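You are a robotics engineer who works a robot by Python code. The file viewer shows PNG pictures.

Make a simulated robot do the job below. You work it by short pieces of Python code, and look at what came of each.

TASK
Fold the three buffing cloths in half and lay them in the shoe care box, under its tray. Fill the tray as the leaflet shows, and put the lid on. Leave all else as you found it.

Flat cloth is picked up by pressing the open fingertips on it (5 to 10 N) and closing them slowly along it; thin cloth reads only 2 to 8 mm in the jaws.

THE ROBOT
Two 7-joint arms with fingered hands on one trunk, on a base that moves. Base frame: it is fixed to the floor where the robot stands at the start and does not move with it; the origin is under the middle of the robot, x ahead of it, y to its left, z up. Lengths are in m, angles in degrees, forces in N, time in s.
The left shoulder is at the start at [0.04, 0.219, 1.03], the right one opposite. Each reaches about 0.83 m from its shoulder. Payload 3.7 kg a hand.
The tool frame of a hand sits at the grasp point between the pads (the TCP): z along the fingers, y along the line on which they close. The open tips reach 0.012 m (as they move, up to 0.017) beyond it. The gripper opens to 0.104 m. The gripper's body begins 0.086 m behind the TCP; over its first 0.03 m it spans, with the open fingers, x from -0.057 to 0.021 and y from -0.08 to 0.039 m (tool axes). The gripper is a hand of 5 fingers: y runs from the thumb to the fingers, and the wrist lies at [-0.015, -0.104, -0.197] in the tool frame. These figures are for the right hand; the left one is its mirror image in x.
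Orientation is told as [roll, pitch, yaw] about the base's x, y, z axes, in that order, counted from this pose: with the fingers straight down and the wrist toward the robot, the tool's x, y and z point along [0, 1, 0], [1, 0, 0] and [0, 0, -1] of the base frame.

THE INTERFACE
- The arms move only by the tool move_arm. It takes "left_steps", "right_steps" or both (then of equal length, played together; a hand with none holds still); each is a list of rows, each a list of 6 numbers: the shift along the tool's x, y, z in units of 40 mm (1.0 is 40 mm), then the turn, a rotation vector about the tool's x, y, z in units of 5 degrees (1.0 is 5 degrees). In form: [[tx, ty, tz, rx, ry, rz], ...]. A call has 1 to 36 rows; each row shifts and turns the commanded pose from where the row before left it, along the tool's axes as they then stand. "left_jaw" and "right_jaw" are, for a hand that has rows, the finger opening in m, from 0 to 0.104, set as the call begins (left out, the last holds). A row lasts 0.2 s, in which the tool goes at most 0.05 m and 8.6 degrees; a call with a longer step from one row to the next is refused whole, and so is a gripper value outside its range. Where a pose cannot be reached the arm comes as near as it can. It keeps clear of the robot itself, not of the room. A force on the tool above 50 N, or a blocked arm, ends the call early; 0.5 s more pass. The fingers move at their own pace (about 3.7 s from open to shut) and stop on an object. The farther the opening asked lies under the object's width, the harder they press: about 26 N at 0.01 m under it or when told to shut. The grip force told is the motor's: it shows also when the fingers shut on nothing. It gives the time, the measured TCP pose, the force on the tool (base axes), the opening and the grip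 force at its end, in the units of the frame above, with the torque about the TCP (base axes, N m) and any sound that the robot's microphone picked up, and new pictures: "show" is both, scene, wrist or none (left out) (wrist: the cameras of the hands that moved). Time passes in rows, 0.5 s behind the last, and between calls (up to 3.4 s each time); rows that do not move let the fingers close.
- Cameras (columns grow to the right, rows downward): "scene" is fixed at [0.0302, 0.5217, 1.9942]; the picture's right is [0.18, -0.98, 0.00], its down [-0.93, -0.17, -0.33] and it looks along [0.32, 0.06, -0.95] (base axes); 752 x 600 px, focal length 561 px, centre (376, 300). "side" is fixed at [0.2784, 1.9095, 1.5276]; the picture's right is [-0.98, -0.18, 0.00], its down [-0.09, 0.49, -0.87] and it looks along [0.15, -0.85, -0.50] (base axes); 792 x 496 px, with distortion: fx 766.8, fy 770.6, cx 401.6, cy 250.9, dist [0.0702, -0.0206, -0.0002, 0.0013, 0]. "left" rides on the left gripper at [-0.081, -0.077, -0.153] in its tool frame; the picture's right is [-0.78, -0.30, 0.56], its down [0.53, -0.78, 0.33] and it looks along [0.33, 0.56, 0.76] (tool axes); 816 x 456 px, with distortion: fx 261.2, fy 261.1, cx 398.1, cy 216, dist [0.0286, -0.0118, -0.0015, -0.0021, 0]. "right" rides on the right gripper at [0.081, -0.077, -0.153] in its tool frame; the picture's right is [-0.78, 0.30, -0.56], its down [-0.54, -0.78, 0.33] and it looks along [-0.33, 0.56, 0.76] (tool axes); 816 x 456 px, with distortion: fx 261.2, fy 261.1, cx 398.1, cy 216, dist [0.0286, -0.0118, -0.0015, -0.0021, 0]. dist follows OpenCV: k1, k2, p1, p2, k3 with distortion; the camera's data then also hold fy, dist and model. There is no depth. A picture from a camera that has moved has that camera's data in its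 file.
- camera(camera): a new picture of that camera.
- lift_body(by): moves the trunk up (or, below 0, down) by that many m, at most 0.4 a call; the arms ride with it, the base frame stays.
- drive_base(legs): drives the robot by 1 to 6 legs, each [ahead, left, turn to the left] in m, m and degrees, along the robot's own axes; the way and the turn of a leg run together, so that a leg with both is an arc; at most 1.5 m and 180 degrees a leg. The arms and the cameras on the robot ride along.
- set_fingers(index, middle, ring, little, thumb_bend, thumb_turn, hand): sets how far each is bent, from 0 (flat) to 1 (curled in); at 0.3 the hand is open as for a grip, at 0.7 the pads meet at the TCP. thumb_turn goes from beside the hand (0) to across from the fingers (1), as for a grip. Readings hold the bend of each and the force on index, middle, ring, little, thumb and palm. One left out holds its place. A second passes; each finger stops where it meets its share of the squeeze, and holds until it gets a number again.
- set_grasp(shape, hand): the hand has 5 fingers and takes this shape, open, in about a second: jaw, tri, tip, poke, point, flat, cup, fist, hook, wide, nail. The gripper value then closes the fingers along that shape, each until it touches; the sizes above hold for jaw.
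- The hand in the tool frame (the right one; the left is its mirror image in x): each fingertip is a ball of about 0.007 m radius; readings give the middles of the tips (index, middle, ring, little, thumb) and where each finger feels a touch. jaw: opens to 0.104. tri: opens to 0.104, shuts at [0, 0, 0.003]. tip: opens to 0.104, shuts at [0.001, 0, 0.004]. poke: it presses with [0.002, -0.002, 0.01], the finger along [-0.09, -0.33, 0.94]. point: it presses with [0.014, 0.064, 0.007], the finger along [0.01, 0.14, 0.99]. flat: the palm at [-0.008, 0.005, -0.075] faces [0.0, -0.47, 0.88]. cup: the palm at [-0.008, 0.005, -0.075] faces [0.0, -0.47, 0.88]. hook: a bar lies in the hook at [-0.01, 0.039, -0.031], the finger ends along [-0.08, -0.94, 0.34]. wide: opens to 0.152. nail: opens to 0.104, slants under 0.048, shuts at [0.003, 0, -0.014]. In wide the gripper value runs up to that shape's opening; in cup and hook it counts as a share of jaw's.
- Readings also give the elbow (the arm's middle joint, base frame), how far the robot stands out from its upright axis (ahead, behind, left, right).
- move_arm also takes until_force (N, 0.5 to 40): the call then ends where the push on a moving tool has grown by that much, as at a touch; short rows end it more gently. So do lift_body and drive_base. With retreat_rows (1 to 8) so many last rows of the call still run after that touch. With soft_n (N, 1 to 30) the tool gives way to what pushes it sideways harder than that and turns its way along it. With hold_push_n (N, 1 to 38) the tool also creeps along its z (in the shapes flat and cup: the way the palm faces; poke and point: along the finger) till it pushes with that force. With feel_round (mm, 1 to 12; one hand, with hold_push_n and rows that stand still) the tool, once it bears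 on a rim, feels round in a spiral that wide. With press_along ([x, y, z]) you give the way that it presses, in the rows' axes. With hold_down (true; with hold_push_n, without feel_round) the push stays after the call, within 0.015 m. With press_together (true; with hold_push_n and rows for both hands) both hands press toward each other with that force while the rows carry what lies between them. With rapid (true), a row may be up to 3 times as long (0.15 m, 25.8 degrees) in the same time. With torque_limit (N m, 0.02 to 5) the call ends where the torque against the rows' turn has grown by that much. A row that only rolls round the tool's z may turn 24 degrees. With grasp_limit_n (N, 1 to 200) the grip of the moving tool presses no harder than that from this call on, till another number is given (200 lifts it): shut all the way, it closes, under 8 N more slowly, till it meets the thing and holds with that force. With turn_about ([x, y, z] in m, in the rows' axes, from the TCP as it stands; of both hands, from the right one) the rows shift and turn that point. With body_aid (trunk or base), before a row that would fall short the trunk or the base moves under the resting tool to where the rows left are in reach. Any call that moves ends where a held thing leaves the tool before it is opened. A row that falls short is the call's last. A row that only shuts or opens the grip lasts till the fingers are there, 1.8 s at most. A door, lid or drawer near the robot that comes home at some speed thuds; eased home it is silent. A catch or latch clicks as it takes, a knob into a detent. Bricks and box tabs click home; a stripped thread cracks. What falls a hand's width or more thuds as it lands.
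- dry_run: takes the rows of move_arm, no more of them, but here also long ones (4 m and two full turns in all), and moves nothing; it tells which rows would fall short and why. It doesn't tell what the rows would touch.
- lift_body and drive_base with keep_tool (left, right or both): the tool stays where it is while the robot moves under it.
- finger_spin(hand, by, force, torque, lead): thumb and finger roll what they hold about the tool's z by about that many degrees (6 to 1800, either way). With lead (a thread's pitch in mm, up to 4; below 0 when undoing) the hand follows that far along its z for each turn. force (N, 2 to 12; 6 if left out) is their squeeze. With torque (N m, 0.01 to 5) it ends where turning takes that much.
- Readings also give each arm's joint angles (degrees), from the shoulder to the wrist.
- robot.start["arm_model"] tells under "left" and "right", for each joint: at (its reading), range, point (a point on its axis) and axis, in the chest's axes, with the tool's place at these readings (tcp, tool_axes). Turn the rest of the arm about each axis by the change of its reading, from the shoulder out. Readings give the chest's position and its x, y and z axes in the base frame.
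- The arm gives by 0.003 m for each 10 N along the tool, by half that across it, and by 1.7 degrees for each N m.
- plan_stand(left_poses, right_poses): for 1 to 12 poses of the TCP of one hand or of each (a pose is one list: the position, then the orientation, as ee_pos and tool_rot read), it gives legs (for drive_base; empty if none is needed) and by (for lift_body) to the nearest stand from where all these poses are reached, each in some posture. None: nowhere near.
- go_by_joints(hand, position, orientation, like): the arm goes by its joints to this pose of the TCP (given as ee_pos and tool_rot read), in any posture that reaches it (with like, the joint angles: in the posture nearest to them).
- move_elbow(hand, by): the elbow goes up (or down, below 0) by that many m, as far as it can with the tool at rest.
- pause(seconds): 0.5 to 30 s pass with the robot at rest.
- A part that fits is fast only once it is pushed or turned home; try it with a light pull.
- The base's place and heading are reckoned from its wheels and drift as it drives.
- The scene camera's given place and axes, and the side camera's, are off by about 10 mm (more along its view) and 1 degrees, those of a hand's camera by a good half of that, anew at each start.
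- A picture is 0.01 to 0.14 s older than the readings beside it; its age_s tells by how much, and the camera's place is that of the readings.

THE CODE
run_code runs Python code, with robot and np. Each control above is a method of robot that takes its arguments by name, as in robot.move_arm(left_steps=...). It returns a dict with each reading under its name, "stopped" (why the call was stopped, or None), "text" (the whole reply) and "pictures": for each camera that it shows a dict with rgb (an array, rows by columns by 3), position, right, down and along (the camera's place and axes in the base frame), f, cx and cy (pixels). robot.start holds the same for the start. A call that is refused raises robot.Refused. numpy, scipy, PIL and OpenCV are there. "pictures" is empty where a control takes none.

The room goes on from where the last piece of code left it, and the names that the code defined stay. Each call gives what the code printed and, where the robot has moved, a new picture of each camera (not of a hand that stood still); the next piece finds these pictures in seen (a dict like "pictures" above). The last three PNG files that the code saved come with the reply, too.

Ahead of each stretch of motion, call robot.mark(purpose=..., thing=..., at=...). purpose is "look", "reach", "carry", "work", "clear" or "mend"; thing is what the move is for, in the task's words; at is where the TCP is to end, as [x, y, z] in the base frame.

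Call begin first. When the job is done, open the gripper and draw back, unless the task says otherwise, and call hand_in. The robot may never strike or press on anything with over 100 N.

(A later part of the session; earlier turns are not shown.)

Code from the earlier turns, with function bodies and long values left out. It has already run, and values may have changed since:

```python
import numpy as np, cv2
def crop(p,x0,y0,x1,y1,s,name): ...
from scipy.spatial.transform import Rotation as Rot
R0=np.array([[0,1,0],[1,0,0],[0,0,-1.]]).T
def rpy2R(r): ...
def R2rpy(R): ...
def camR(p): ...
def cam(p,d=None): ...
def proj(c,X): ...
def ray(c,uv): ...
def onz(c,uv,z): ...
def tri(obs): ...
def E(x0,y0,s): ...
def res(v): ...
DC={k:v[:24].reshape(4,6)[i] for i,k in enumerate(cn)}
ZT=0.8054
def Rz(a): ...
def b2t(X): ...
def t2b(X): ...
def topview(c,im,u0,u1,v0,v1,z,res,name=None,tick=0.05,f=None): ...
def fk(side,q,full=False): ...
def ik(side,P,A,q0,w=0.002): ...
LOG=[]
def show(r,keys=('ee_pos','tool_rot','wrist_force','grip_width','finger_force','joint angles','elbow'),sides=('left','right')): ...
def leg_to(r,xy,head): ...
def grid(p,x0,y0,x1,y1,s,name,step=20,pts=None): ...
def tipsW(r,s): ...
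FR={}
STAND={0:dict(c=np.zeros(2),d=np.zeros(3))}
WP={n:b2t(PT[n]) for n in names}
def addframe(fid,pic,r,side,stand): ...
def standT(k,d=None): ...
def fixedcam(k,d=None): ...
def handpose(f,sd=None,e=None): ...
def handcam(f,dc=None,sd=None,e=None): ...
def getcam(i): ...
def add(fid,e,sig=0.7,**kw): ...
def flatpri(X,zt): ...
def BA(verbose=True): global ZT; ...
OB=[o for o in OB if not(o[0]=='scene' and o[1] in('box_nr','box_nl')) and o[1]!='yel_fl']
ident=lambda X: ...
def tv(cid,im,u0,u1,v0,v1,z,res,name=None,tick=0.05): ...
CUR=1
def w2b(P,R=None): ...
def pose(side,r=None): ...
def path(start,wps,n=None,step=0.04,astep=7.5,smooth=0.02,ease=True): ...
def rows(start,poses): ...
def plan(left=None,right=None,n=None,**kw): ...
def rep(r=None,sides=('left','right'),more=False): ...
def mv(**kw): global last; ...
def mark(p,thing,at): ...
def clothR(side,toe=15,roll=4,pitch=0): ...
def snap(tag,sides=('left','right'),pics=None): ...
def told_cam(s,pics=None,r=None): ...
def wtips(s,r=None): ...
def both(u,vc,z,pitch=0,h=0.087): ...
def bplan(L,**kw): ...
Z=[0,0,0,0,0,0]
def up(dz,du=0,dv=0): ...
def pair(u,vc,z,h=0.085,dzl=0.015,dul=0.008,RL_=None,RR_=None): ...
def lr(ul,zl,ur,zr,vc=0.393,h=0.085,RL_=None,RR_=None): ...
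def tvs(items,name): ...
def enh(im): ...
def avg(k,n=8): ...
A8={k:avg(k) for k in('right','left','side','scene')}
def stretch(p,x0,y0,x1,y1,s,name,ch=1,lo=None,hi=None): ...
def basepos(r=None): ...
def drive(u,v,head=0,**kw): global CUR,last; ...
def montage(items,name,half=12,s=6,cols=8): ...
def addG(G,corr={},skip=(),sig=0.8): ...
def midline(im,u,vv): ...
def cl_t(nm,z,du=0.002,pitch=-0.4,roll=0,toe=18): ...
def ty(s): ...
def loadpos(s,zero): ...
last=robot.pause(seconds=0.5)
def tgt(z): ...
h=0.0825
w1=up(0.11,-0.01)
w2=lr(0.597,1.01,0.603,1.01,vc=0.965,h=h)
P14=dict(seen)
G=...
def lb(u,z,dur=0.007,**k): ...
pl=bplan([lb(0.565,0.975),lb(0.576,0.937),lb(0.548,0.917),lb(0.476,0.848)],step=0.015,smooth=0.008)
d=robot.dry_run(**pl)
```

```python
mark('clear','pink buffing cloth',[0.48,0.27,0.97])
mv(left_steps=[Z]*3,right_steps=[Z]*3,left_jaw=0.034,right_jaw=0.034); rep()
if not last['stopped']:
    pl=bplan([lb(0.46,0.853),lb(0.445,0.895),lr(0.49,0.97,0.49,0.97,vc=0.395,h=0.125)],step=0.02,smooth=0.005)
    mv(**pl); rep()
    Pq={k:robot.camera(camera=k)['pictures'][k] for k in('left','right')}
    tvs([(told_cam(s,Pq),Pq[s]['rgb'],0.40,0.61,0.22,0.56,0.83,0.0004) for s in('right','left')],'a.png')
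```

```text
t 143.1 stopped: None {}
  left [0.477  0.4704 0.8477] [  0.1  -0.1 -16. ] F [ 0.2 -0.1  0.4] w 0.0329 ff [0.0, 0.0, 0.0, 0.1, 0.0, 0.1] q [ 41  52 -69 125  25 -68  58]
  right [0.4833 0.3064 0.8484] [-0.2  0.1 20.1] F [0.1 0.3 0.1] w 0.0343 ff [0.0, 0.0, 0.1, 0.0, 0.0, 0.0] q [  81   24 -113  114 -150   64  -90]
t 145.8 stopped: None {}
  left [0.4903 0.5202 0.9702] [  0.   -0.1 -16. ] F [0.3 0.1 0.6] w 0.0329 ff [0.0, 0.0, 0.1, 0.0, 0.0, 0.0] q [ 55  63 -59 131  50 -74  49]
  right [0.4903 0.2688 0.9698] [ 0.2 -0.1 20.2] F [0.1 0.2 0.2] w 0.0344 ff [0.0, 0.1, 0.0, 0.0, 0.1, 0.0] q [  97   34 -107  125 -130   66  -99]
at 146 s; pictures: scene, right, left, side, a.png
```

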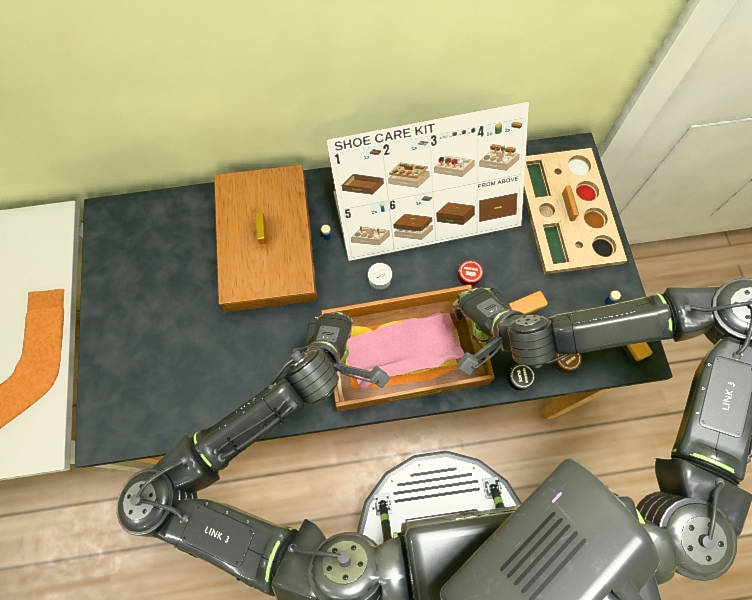

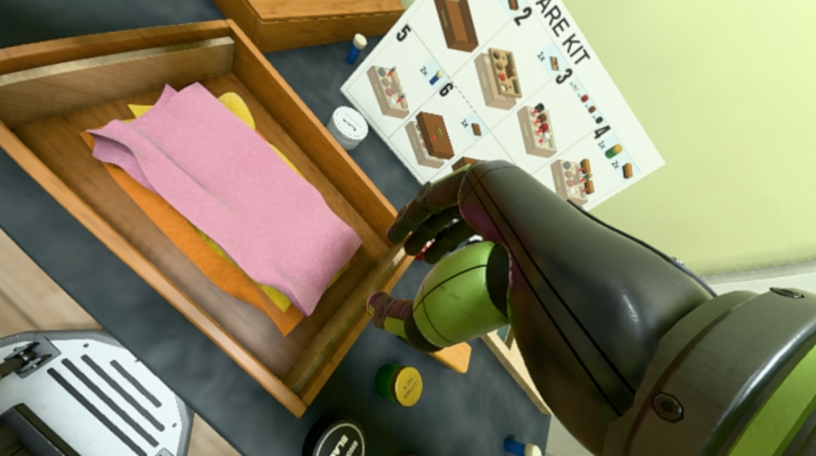

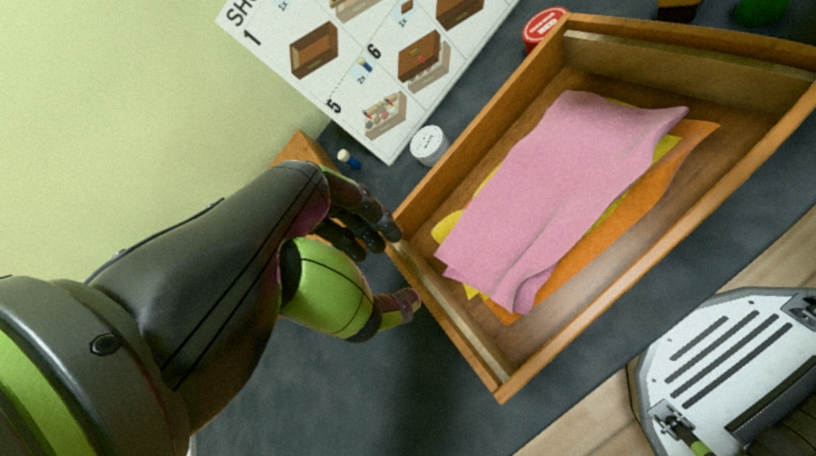

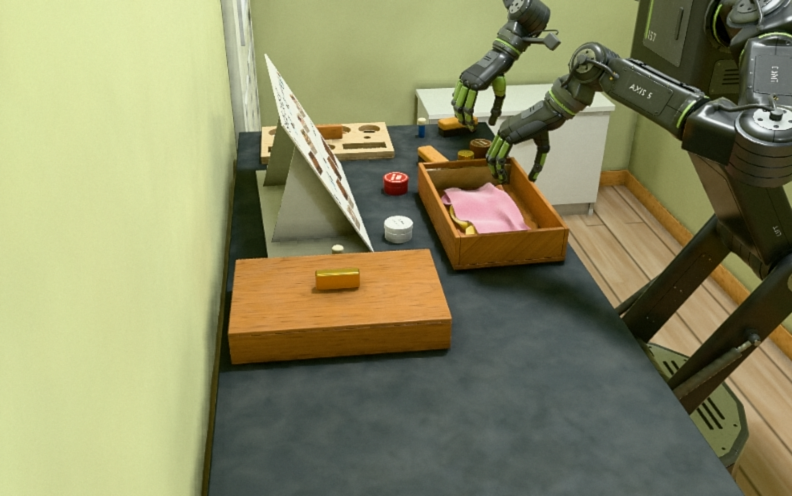

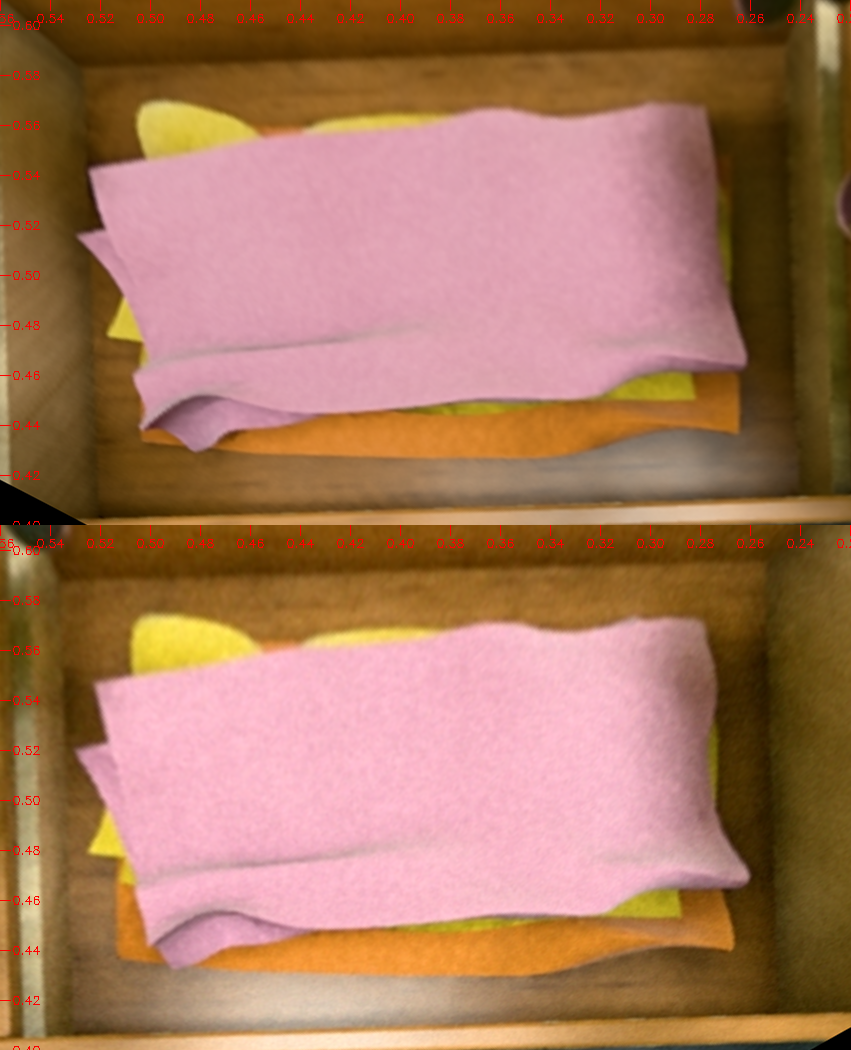

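```python
P15=dict(seen); r15=last; snap('15')
cr=getcam('R15'); cl=getcam('L15')
for a,b in[((362,239),(566,91)),((309,317),(689,107)),((198,82),(434,255)),((92,154),(528,314))]: print(tri([(cr,a),(cl,b)]))
G={'R15':dict(bx_fl=(231,19),bx_nr=(299,417),lf_bl=(340,89),lf_tr=(665,163),white=(350,124),d1=(360,41),balm=(409,387)),'L15':dict(bx_fr=(566,12),bx_nl=(501,404),lf_bl=(389,166),lf_tl=(215,21),white=(426,141),d1=(343,154),lid_fr=(300,129))}
montage([(FR[f]['pic']['rgb'],f+' '+n,uv) for f in G for n,uv in G[f].items()],'a.png',cols=7); G15=G
tv('scene',A8['scene']['rgb'],0.61,0.97,-0.18,0.07,0.8235,0.0004,'b.png',0.02)
def handR(yaw,tu=0,tv_=0):
    # yaw about z, then lean: tu>0 puts the wrist toward the robot, tv_>0 puts the wrist to the right
    return Rot.from_euler('y',-tu,degrees=True).as_matrix()@Rot.from_euler('x',tv_,degrees=True).as_matrix()@Rz(yaw)@R0
def iks(side,P,R,stand,q0,h=1.21):
    q,e,ea,pts=ik(side,np.array(P)-[stand[0],stand[1],h],R,np.array(q0,float)); return q,e,ea,pts+[stand[0],stand[1],h]
qnat=[50,50,-60,90,40,-60,20]
for nm,P,R,st in[('grasp',[0.79,-0.052,0.842],handR(90,20),(0.17,0.15)),('grasp t10',[0.79,-0.052,0.842],handR(90,10),(0.19,0.15)),('pre',[0.52,0.12,1.0],handR(75,15),(0.064,0.327)),('carry',[0.60,0.1,0.98],Rz(-90)@handR(90,20),(0.17,0.15)),('place',[0.503,0.387,0.90],Rz(-88)@handR(90,20),(0.06,0.45)),('place',[0.503,0.387,0.90],Rz(-88)@handR(90,10),(0.06,0.36))]:
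    q,e,ea,pts=iks('right',P,R,st,qnat); print(nm,q.round(),round(e,4),round(ea,1),pts[3])
```

```text
[0.5702 0.2805 0.8295]
[0.4655 0.2603 0.8298]
[0.5413 0.5202 0.8354]
[0.4326 0.4908 0.8174]
grasp [ 52.  27. -42.  53.  82. -67. -92.] 0.0 0.0 [ 0.4471 -0.2029  1.0454]
grasp t10 [ 55.  25. -42.  48.  82. -76. -88.] 0.0 0.0 [ 0.4795 -0.1912  1.0552]
pre [ 50.  62. -45. 114.  88. -63. -38.] 0.0 0.0 [ 0.2378 -0.1663  1.1155]
carry [  82.   16.  -90.  114.   45. -112.   83.] 0.0 0.0 [ 0.5165 -0.1393  1.165 ]
place [  50.   16.  -71.  110.   11. -112.   58.] 0.0 0.0 [0.3417 0.1579 1.0172]
place [  50.    5.  -70.  102.   11. -107.   64.] 0.0 0.0 [0.3456 0.1275 1.0096]
at 146 s; pictures: a.png, b.png
```

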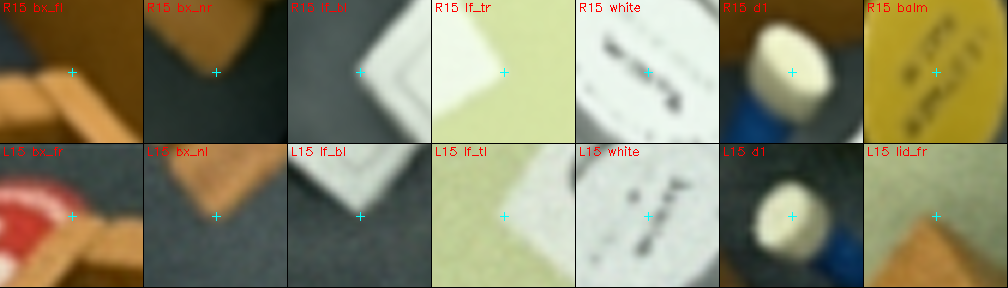

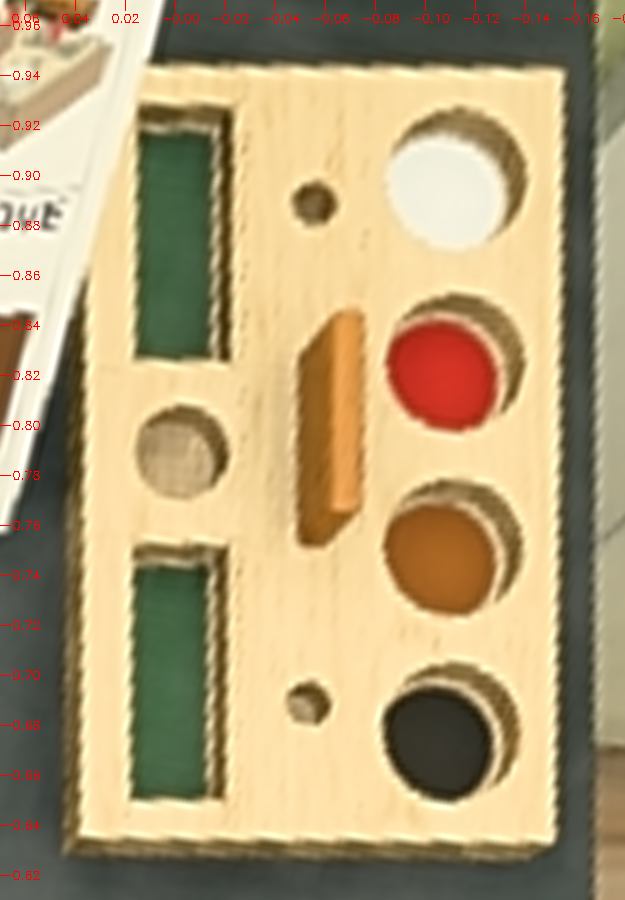

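```python
addG(G15,{'R15 bx_fl':(-1,-.7),'R15 bx_nr':(-.3,1),'R15 lf_bl':(-.5,0),'R15 white':(-.5,0),'R15 d1':(.5,-2),'R15 balm':(.3,0),'L15 bx_fr':(1,-.5),'L15 bx_nl':(0,1),'L15 lf_bl':(0,0),'L15 lf_tl':(-.7,0),'L15 d1':(-2,.7),'L15 lid_fr':(-2.3,.3),'L15 white':(-.5,0)})
BA(False)
for k in('bx_fl','bx_fr','bx_nr','bx_nl'): print(k,WP[k])
def chestT():
    Q,t=standT(CUR); A=Q@np.array(last['chest axes']).T; return Q@np.array(last['chest position'])+t,A
def ikw(side,P,R,q0,stand=None):
    c,A=chestT() if stand is None else (np.array([stand[0],stand[1],1.21]),Rz(stand[2]))
    q,e,ea,pts=ik(side,A.T@(np.array(P)-c),A.T@R,np.array(q0,float)); return q,e,ea,pts@A.T+c
q,e,ea,pts=ikw('right',[0.789,-0.054,0.84],handR(89.3),qnat,(0.17,0.14,15)); print(q.round(),e,pts[3])
Ppre=[0.54,0.17,1.0]; Rpre=handR(65)
q1,e,ea,pts=ikw('right',Ppre,Rpre,[55,55,-55,105,70,-65,-10]); print(q1.round(),e,pts[3])
q0=np.array(last['right_joint angles']); c,A=chestT()
for t in np.linspace(0,1,9):
    P,Rr,pts=fk('right',q0+(q1-q0)*t,True); print(round(t,2),A@P+c,A@(P+Rr@[0.081,-0.077,-0.153])+c,A@pts[3]+c)
```

```text
bx_fl [0.6014 0.5548 0.8734]
bx_fr [0.6112 0.2257 0.872 ]
bx_nr [0.4039 0.2203 0.8712]
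bx_nl [0.3947 0.5493 0.8724]
[ 50.  39. -35.  49.  87. -82. -82.] 2.061359633802505e-05 [ 0.5124 -0.1953  1.0598]
[ 61.  47. -53. 104.  85. -73. -18.] 1.6677332727095874e-06 [ 0.3056 -0.1228  1.1092]
0.0 [0.4901 0.2673 0.9708] [0.3899 0.3159 1.1241] [ 0.3709 -0.0678  1.2372]
0.12 [0.4176 0.3459 0.9962] [0.4146 0.3214 1.184 ] [ 0.3679 -0.0745  1.218 ]
0.25 [0.4003 0.4063 1.0905] [0.4723 0.2947 1.2256] [ 0.3633 -0.0813  1.1994]
0.38 [0.4578 0.4152 1.197 ] [0.5341 0.2437 1.223 ] [ 0.357  -0.0881  1.1816]
0.5 [0.562  0.3658 1.2515] [0.5669 0.1908 1.1791] [ 0.3493 -0.095   1.1648]
0.62 [0.655  0.2843 1.2232] [0.5557 0.157  1.1241] [ 0.3402 -0.102   1.149 ]
0.75 [0.6858 0.2119 1.1336] [0.5123 0.1467 1.094 ] [ 0.3298 -0.1089  1.1344]
0.88 [0.6393 0.1757 1.0406] [0.4641 0.146  1.1065] [ 0.3182 -0.1159  1.1211]
1.0 [0.54 0.17 1.  ] [0.4341 0.1344 1.153 ] [ 0.3056 -0.1228  1.1092]
at 146 s; pictures: none, as the robot has not moved
```

```python
mark('clear','shoe care box',[0.48,0.70,0.98])
mv(**plan(left=[([0.48,0.70,0.98],handR(-25))])); rep(sides=['left'])
mark('reach','tray',[0.789,-0.054,0.84])
p,Rb=w2b(Ppre,Rpre)
last=robot.go_by_joints(hand='right',position=p.tolist(),orientation=R2rpy(Rb).tolist(),like=q1.tolist()); LOG.append(last); rep()
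print(last['stands out'])
```

```text
t 147.5 stopped: None {}
  left [0.4801 0.7007 0.9795] [ -0.4   0.  -24.8] F [-0.  -0.4  0.2] w 0.0329 ff [0.1, 0.0, 0.0, 0.0, 0.0, 0.0] q [ 48  93 -56 116  90 -45  -1]
t 152.9 stopped: None {}
  left [0.48   0.7002 0.9799] [ -0.3   0.  -24.8] F [0.2 0.  0.5] w 0.0329 ff [0.0, 0.1, 0.0, 0.0, 0.0, 0.0] q [ 48  93 -56 116  90 -45  -1]
  right [0.5393 0.1705 1.0004] [ 0.2 -0.1 64.8] F [0.2 0.6 0.3] w 0.0344 ff [0.0, 0.1, 0.0, 0.1, 0.0, 0.1] q [ 62  47 -54 104  86 -72 -18]
[0.55, 0.31, 0.6, 0.52]
at 153 s; pictures: scene, right, left, side
```

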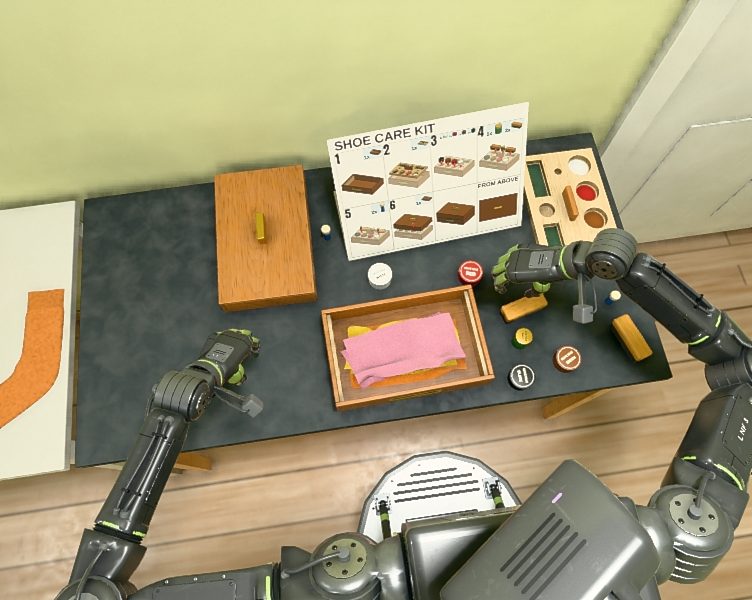

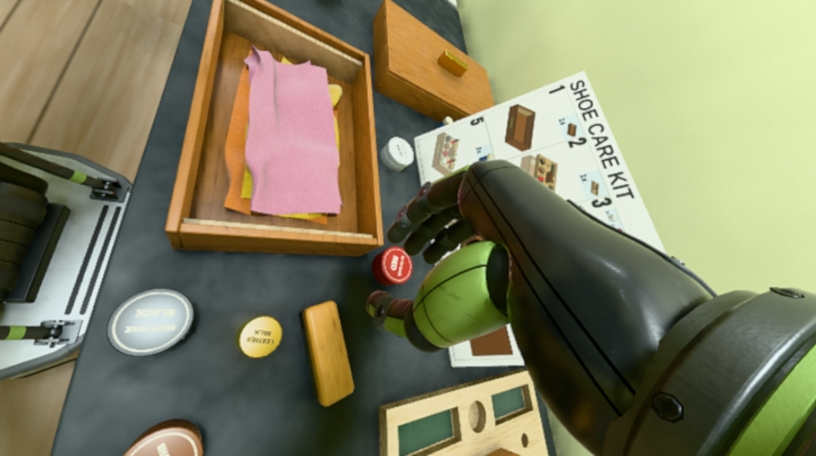

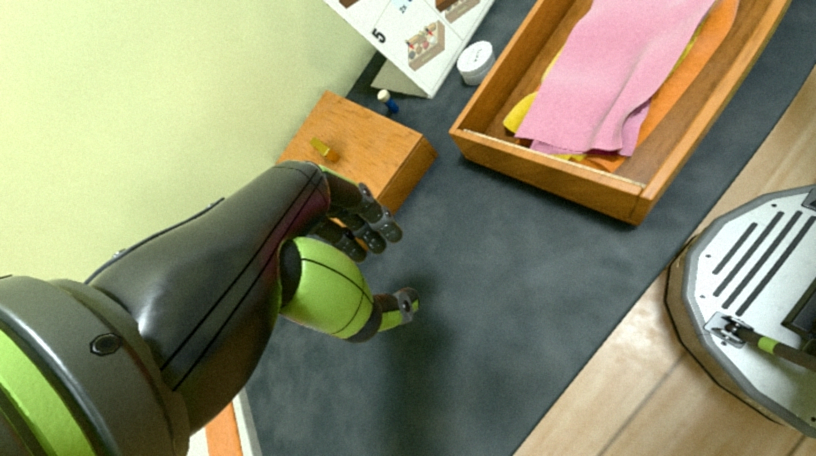

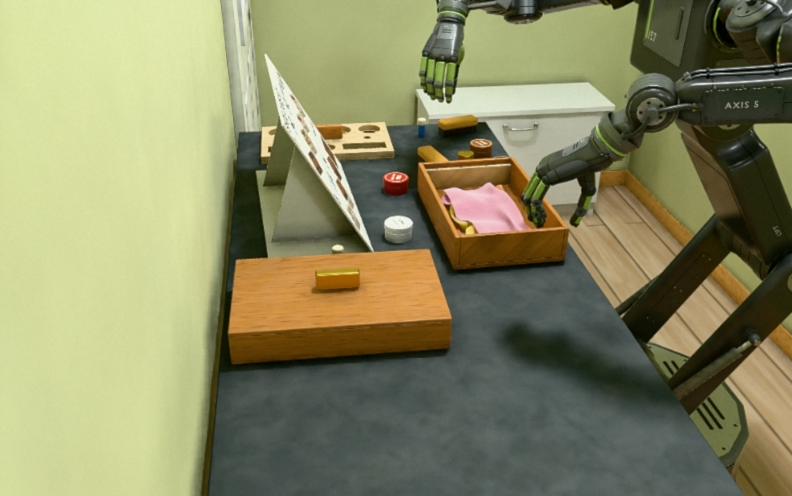

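```python
P16=dict(seen); r16=last; snap('16')
G16={'R16':dict(bx_nr=(166,232),bx_fr=(383,245),bx_fl=(369,54),lf_tl=(585,70),lf_bl=(414,137),white=(401,152),red=(397,266),balm=(260,337),black=(150,321),tray_nl=(384,406),lid_nl=(387,0),lf_br=(452,367)),
'L16':dict(bx_fl=(449,131),lid_nr=(424,136),lid_fr=(327,90),d1=(383,94),lf_bl=(430,98),white=(476,56))}
montage([(FR[f]['pic']['rgb'],f+' '+n,uv) for f in G16 for n,uv in G16[f].items()],'a.png',cols=9)
grid(P16['right'],210,130,360,240,7,'b.png')
drive(0.17,0.14,15); rep()
```

```text
leg [ 0.082 -0.2   15.799] base (array([0.1679, 0.1332]), np.float64(14.600598031530453))
t 155.1 stopped: None {}
  left [0.4685 0.6118 0.9799] [-0.2  0.  -9.3] F [-0.2  0.2  0.6] w 0.0329 ff [0.0, 0.1, 0.0, 0.0, 0.0, 0.1] q [ 48  93 -56 116  89 -45  -1]
  right [0.6689 0.1174 0.9994] [ 0.2  0.  80.4] F [-0.1 -0.1  0. ] w 0.0344 ff [0.1, 0.1, 0.0, 0.0, 0.1, 0.1] q [ 62  47 -54 104  86 -73 -18]
at 155 s; pictures: scene, right, left, side, a.png, b.png
```

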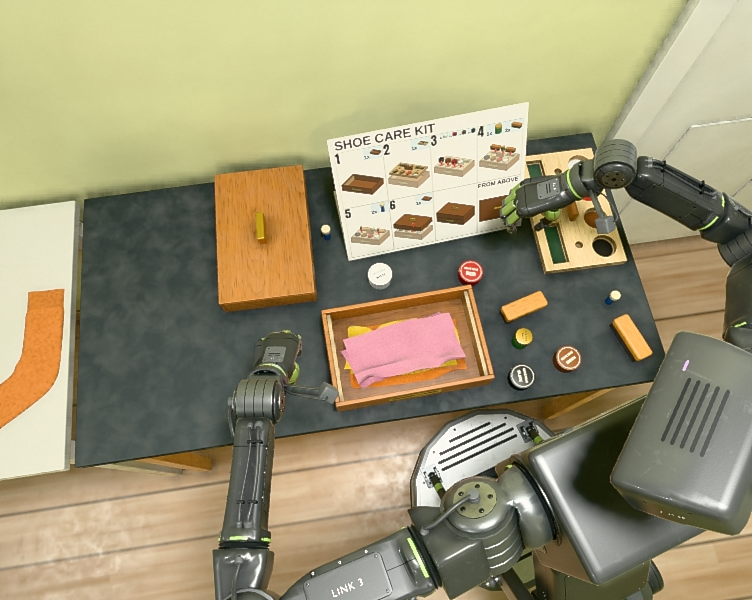

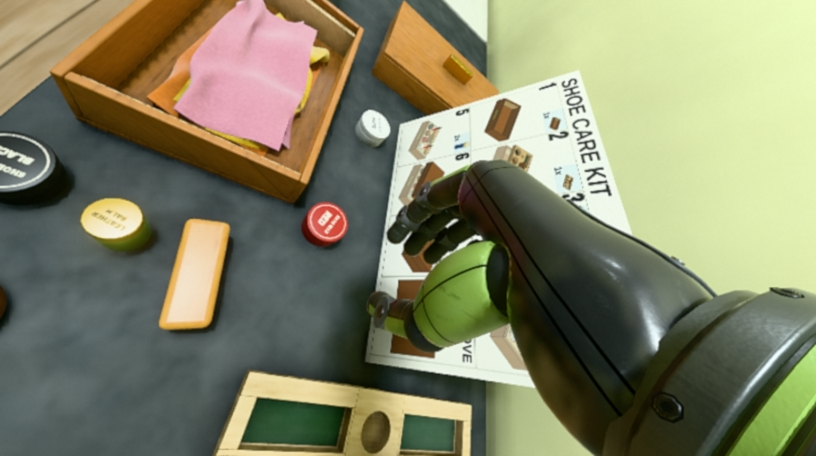

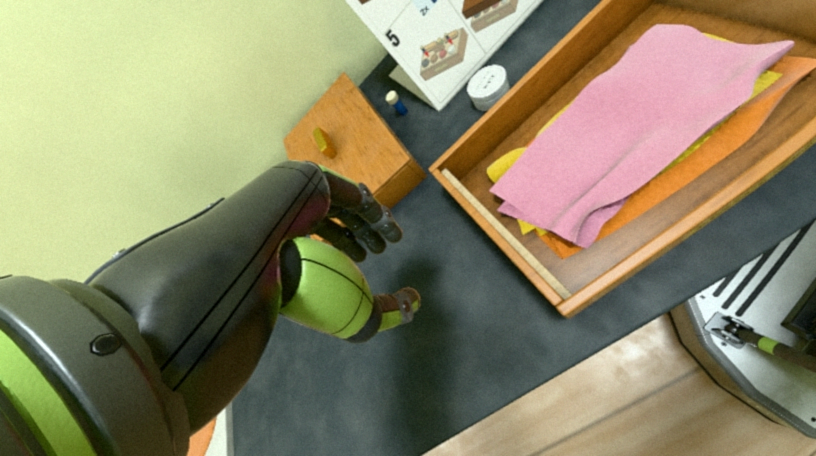

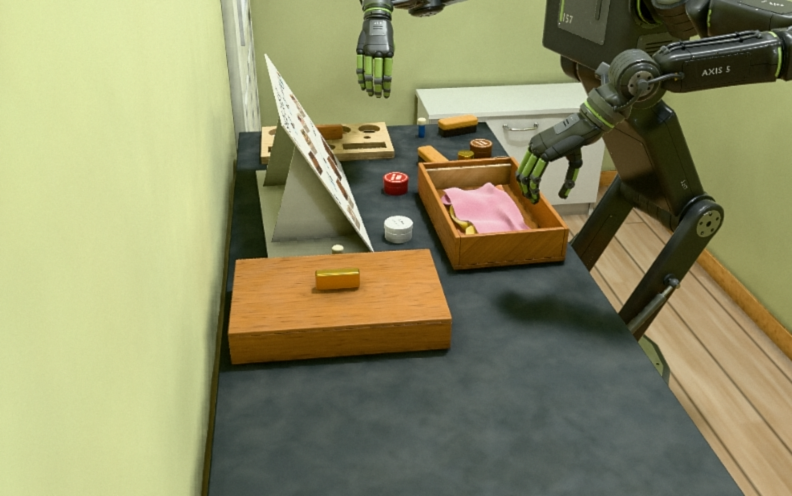

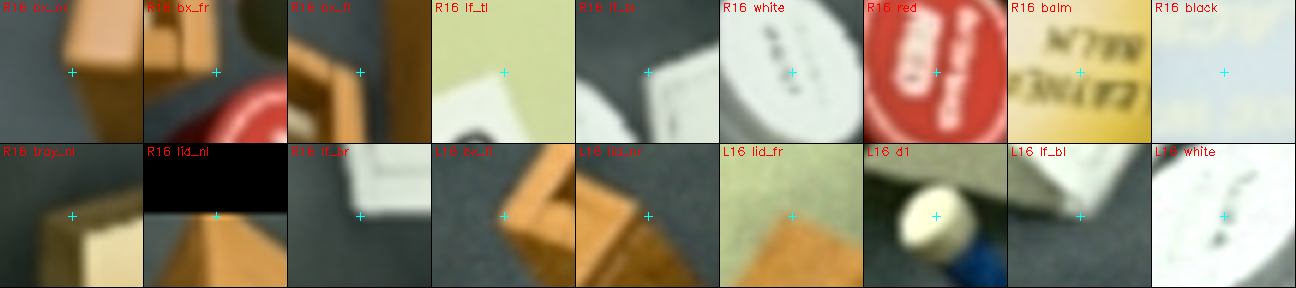

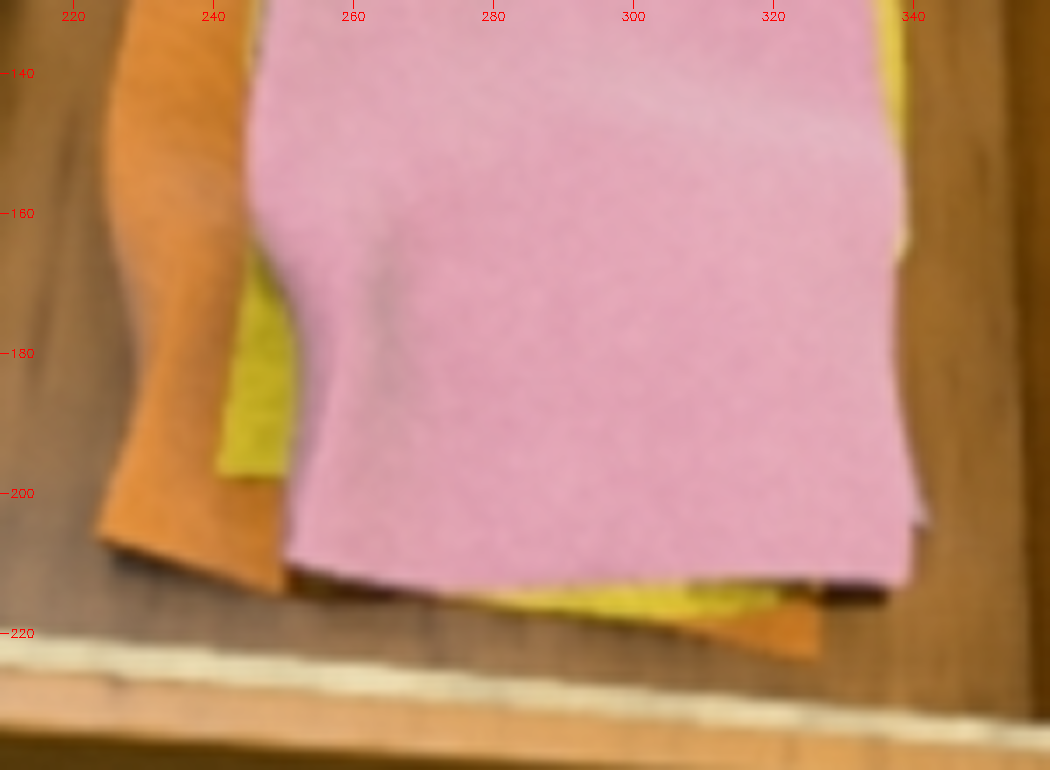

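```python
addG(G16,{'R16 bx_nr':(-1.7,-1.5),'R16 bx_fr':(0,-.3),'R16 bx_fl':(-1.3,-.7),'R16 lf_tl':(-.5,0),'R16 lf_bl':(-.7,-.5),'R16 white':(0,0),'R16 red':(0,0),'R16 balm':(.3,-.5),'R16 tray_nl':(2,3),'R16 lf_br':(-1.2,0),'L16 bx_fl':(-1,.3),'L16 lid_nr':(-1,-1.7),'L16 lid_fr':(-.3,-.3),'L16 d1':(-.7,0),'L16 lf_bl':(1,.5)},skip=('R16 lid_nl',))
P17=dict(seen); r17=last; snap('17')
G={'R17':dict(bx_nr=(50,72),bx_fl=(364,29),lf_tl=(578,70),lf_bl=(399,123),white=(375,125),red=(327,221),balm=(111,219),tray_nl=(250,372),lf_br=(365,362),lid_nl=(406,1)),
'L17':dict(bx_fl=(429,168),bx_nl=(565,318),lid_fr=(344,72),lid_fl=(284,142),d1=(391,97),lf_bl=(439,110),white=(487,82))}
addG(G,sig=1.0); BA(False); print(ZT,STAND[CUR],FR['R17']['e'],FR['L17']['e']); rep()
print({(f,n):(proj(getcam(f),WP[n])[0]-uv).round(1).tolist() for f in G for n,uv in G[f].items()})
Rg=handR(89.3)
pl=plan(right=[([0.72,0.0,0.985],handR(86)),([0.787,-0.0545,0.905],Rg)],step=0.03)
d=robot.dry_run(**pl); print(d['text'].split('\n')[0])
if d['text'].startswith('every row'): mv(**pl,right_jaw=0.045); rep()
```

```text
0.801166106131353 {'c': array([0.1588, 0.1313]), 'd': array([0.0118, 0.0013, 0.0206])} [-0.0001  0.0005  0.     -0.001   0.0018 -0.0009] [ 0.0001 -0.0005 -0.001   0.0019  0.0001  0.001 ]
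t 155.1 stopped: None {}
  left [0.4686 0.6128 0.9799] [-0.2  0.  -9. ] F [-0.2  0.2  0.6] w 0.0329 ff [0.0, 0.1, 0.0, 0.0, 0.0, 0.1] q [ 48  93 -56 116  89 -45  -1]
  right [0.6717 0.1195 0.9994] [ 0.2  0.  80.7] F [-0.1 -0.1  0. ] w 0.0344 ff [0.1, 0.1, 0.0, 0.0, 0.1, 0.1] q [ 62  47 -54 104  86 -73 -18]
{('R17', 'bx_nr'): [-0.5, -0.0], ('R17', 'bx_fl'): [-0.5, -0.3], ('R17', 'lf_tl'): [0.6, 0.5], ('R17', 'lf_bl'): [0.6, 0.8], ('R17', 'white'): [0.6, -0.8], ('R17', 'red'): [0.3, 0.6], ('R17', 'balm'): [0.9, -0.5], ('R17', 'tray_nl'): [-0.3, -0.5], ('R17', 'lf_br'): [-0.4, 0.5], ('R17', 'lid_nl'): [-3.4, 0.2], ('L17', 'bx_fl'): [-0.1, 1.0], ('L17', 'bx_nl'): [0.1, -0.6], ('L17', 'lid_fr'): [-0.1, 0.5], ('L17', 'lid_fl'): [-0.5, -0.5], ('L17', 'd1'): [-0.1, -0.5], ('L17', 'lf_bl'): [0.4, 0.9], ('L17', 'white'): [0.4, -0.3]}
every row is in reach
t 157.7 stopped: None {}
  left [0.4677 0.6127 0.9798] [-0.2  0.  -8.9] F [ 0.6 -0.4  0.7] w 0.0329 ff [0.1, 0.1, 0.0, 0.0, 0.0, 0.0] q [ 48  93 -56 116  89 -45  -1]
  right [ 0.7861 -0.0532  0.906 ] [ 0.  -0.1 89. ] F [-0.1  0.   0.4] w 0.044 ff [0.0, 0.1, 0.0, 0.1, 0.0, 0.0] q [ 57  48 -48  60  99 -80 -73]
at 158 s; pictures: scene, right, side
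```

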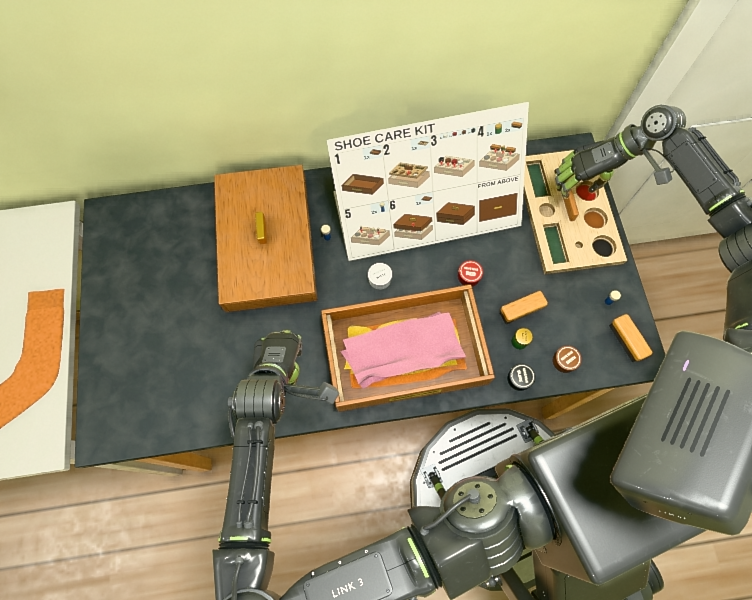

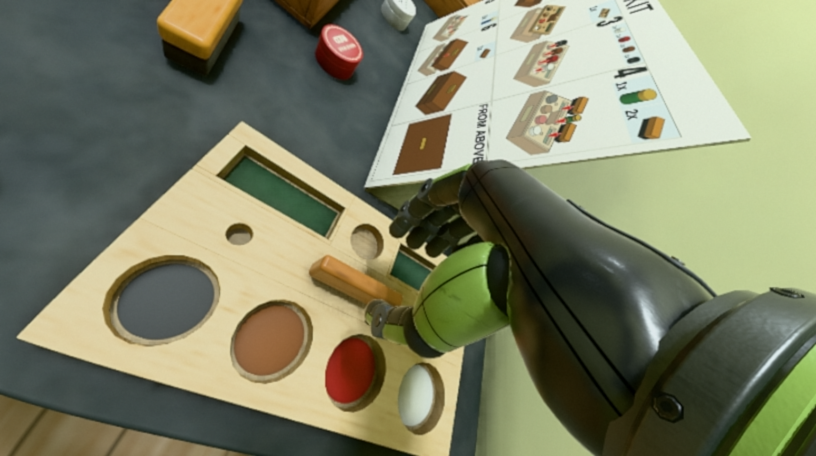

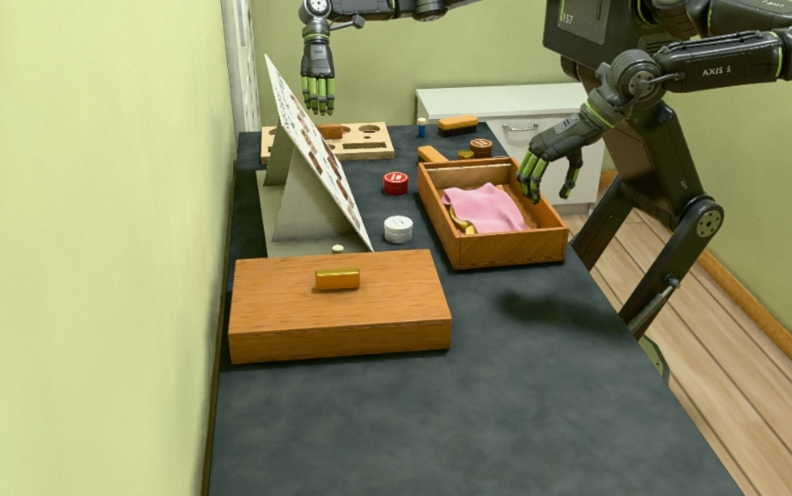

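```python
P18=dict(seen); P18['right']=avg('right',5); r18=last; snap('18',['right'],P18)
G={'R18':dict(tray_nl=(242,121),tray_nr=(16,337),lf_br=(364,187),lf_tr=(750,140),red=(342,43),trd1=(238,233.5))}
montage([(FR[f]['pic']['rgb'],f+' '+n,uv) for f in G for n,uv in G[f].items()],'c.png',cols=6)
addG(G,sig=0.8); OB=[o for o in OB if not(o[0]=='R17' and o[1]=='lid_nl')]; BA(False); print(FR['R18']['e'],STAND[CUR],DC['right'])
for k in('tray_nl','tray_nr','tray_fr','trd1','trd2'): print(k,WP[k])
tv('R18',P18['right']['rgb'],0.62,0.96,-0.17,0.05,0.8235,0.0003,'a.png',0.02)
grid(P18['right'],490,0,700,170,5,'b.png')
```

```text
[-0.0006  0.0004 -0.0002 -0.0052  0.0002 -0.0003] {'c': array([0.1588, 0.1313]), 'd': array([0.0113, 0.0019, 0.0197])} [ 0.0035 -0.0013  0.0097 -0.0033  0.0043  0.0028]
tray_nl [0.6367 0.0379 0.8215]
tray_nr [ 0.6345 -0.1504  0.8233]
tray_fr [ 0.9436 -0.1544  0.8229]
trd1 [ 0.689  -0.0533  0.8226]
trd2 [ 0.888  -0.0545  0.8244]
at 158 s; pictures: c.png, a.png, b.png
```

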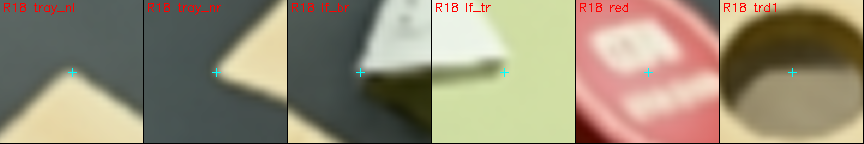

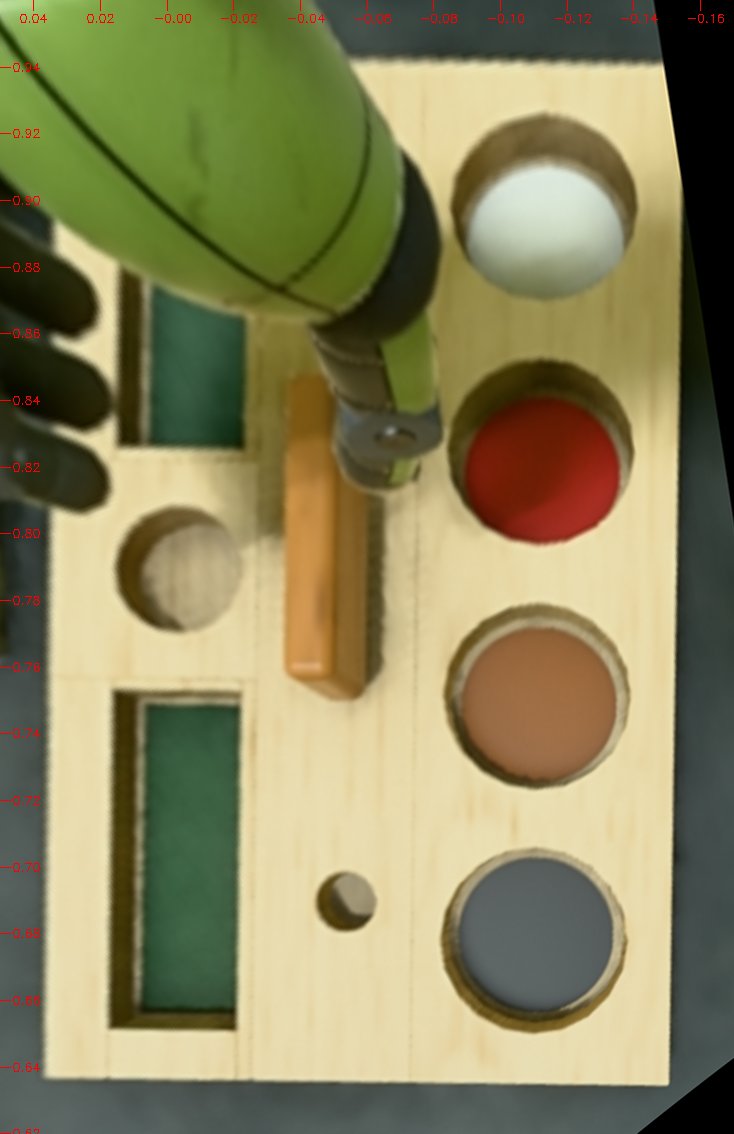

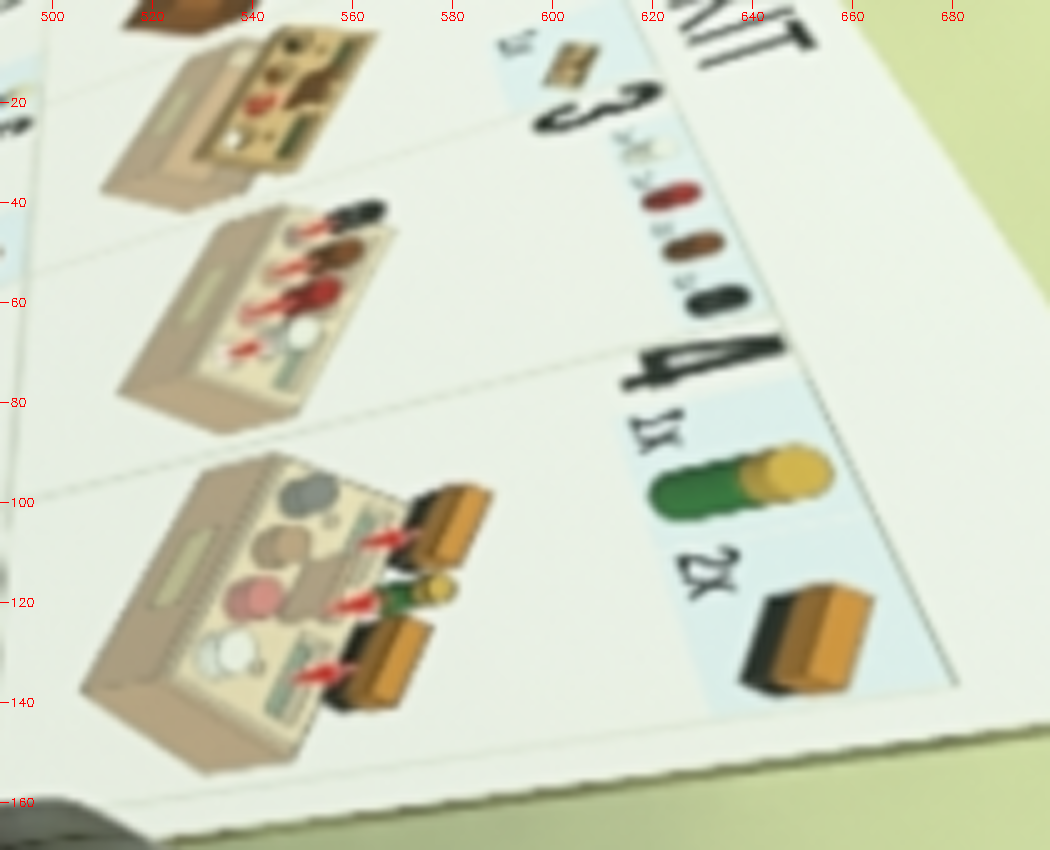

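```python
def corr_from(fid):
    f=FR[fid]; return f['e'].copy()
def cmd(P,R,e):
    # told pose that puts the true tool at P,R, given a local error e
    return np.array(P)-e[:3], Rot.from_rotvec(-e[3:]).as_matrix()@R
e=corr_from('R18')
g=cmd([0.786,-0.0545,0.8395],handR(89.2),e*[1,1,1,.5,.5,1])
mv(**plan(right=[g],step=0.02),until_force=8); rep(sides=['right'],more=True)
if not last['stopped']:
    mv(right_steps=[Z]*3,right_jaw=0,grasp_limit_n=200); rep(sides=['right'],more=True); rg=last
    mark('carry','tray',[0.503,0.39,0.90])
    mv(**plan(right=[(pose('right')[0]+[0,0,0.025],None)],step=0.008)); rep(sides=['right'],more=True)
```

```text
t 160.7 stopped: None {}
  right [ 0.7868 -0.0553  0.8392] [ 0.1  0.  89.4] F [0. 0. 0.] w 0.044 ff [0.1, 0.0, 0.1, 0.0, 0.1, 0.0] q [ 54  44 -50  51  99 -76 -82]
     tips [[0.0066, 0.0282, 0.0039], [-0.0109, 0.0289, 0.0045], [-0.0286, 0.0308, 0.0008], [-0.043, 0.0319, -0.0115], [0.0001, -0.0307, 0.0032]] T [0.01, 0.0, 0.0] grip 0.1
t 163.2 stopped: None {}
  right [ 0.786  -0.0561  0.8393] [ 0.1  0.  89.4] F [-1.2  0.8  0. ] w 0.0061 ff [13.4, 6.7, 3.5, 2.3, 24.9, 0.1] q [ 54  44 -50  51  99 -76 -82]
     tips [[0.0081, 0.0107, 0.003], [-0.0107, 0.0098, 0.0033], [-0.0284, 0.01, -0.0005], [-0.0433, 0.0103, -0.0135], [0.0011, -0.0132, 0.0036]] T [-0.01, 0.04, 0.17] grip 26.3
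t 164.8 stopped: None {}
  right [ 0.7866 -0.0556  0.8642] [ 0.1  0.  89.4] F [ 0.4  0.2 -3.3] w 0.0047 ff [15.8, 5.9, 2.0, 0.1, 23.4, 0.1] q [ 55  46 -49  54  99 -78 -79]
     tips [[0.0039, 0.0113, 0.0052], [-0.0121, 0.0103, 0.0037], [-0.0267, 0.0077, 0.0003], [-0.0426, 0.009, -0.0132], [0.0019, -0.011, 0.0014]] T [-0.03, 0.01, 0.03] grip 25.6
at 165 s; pictures: scene, right, side
```

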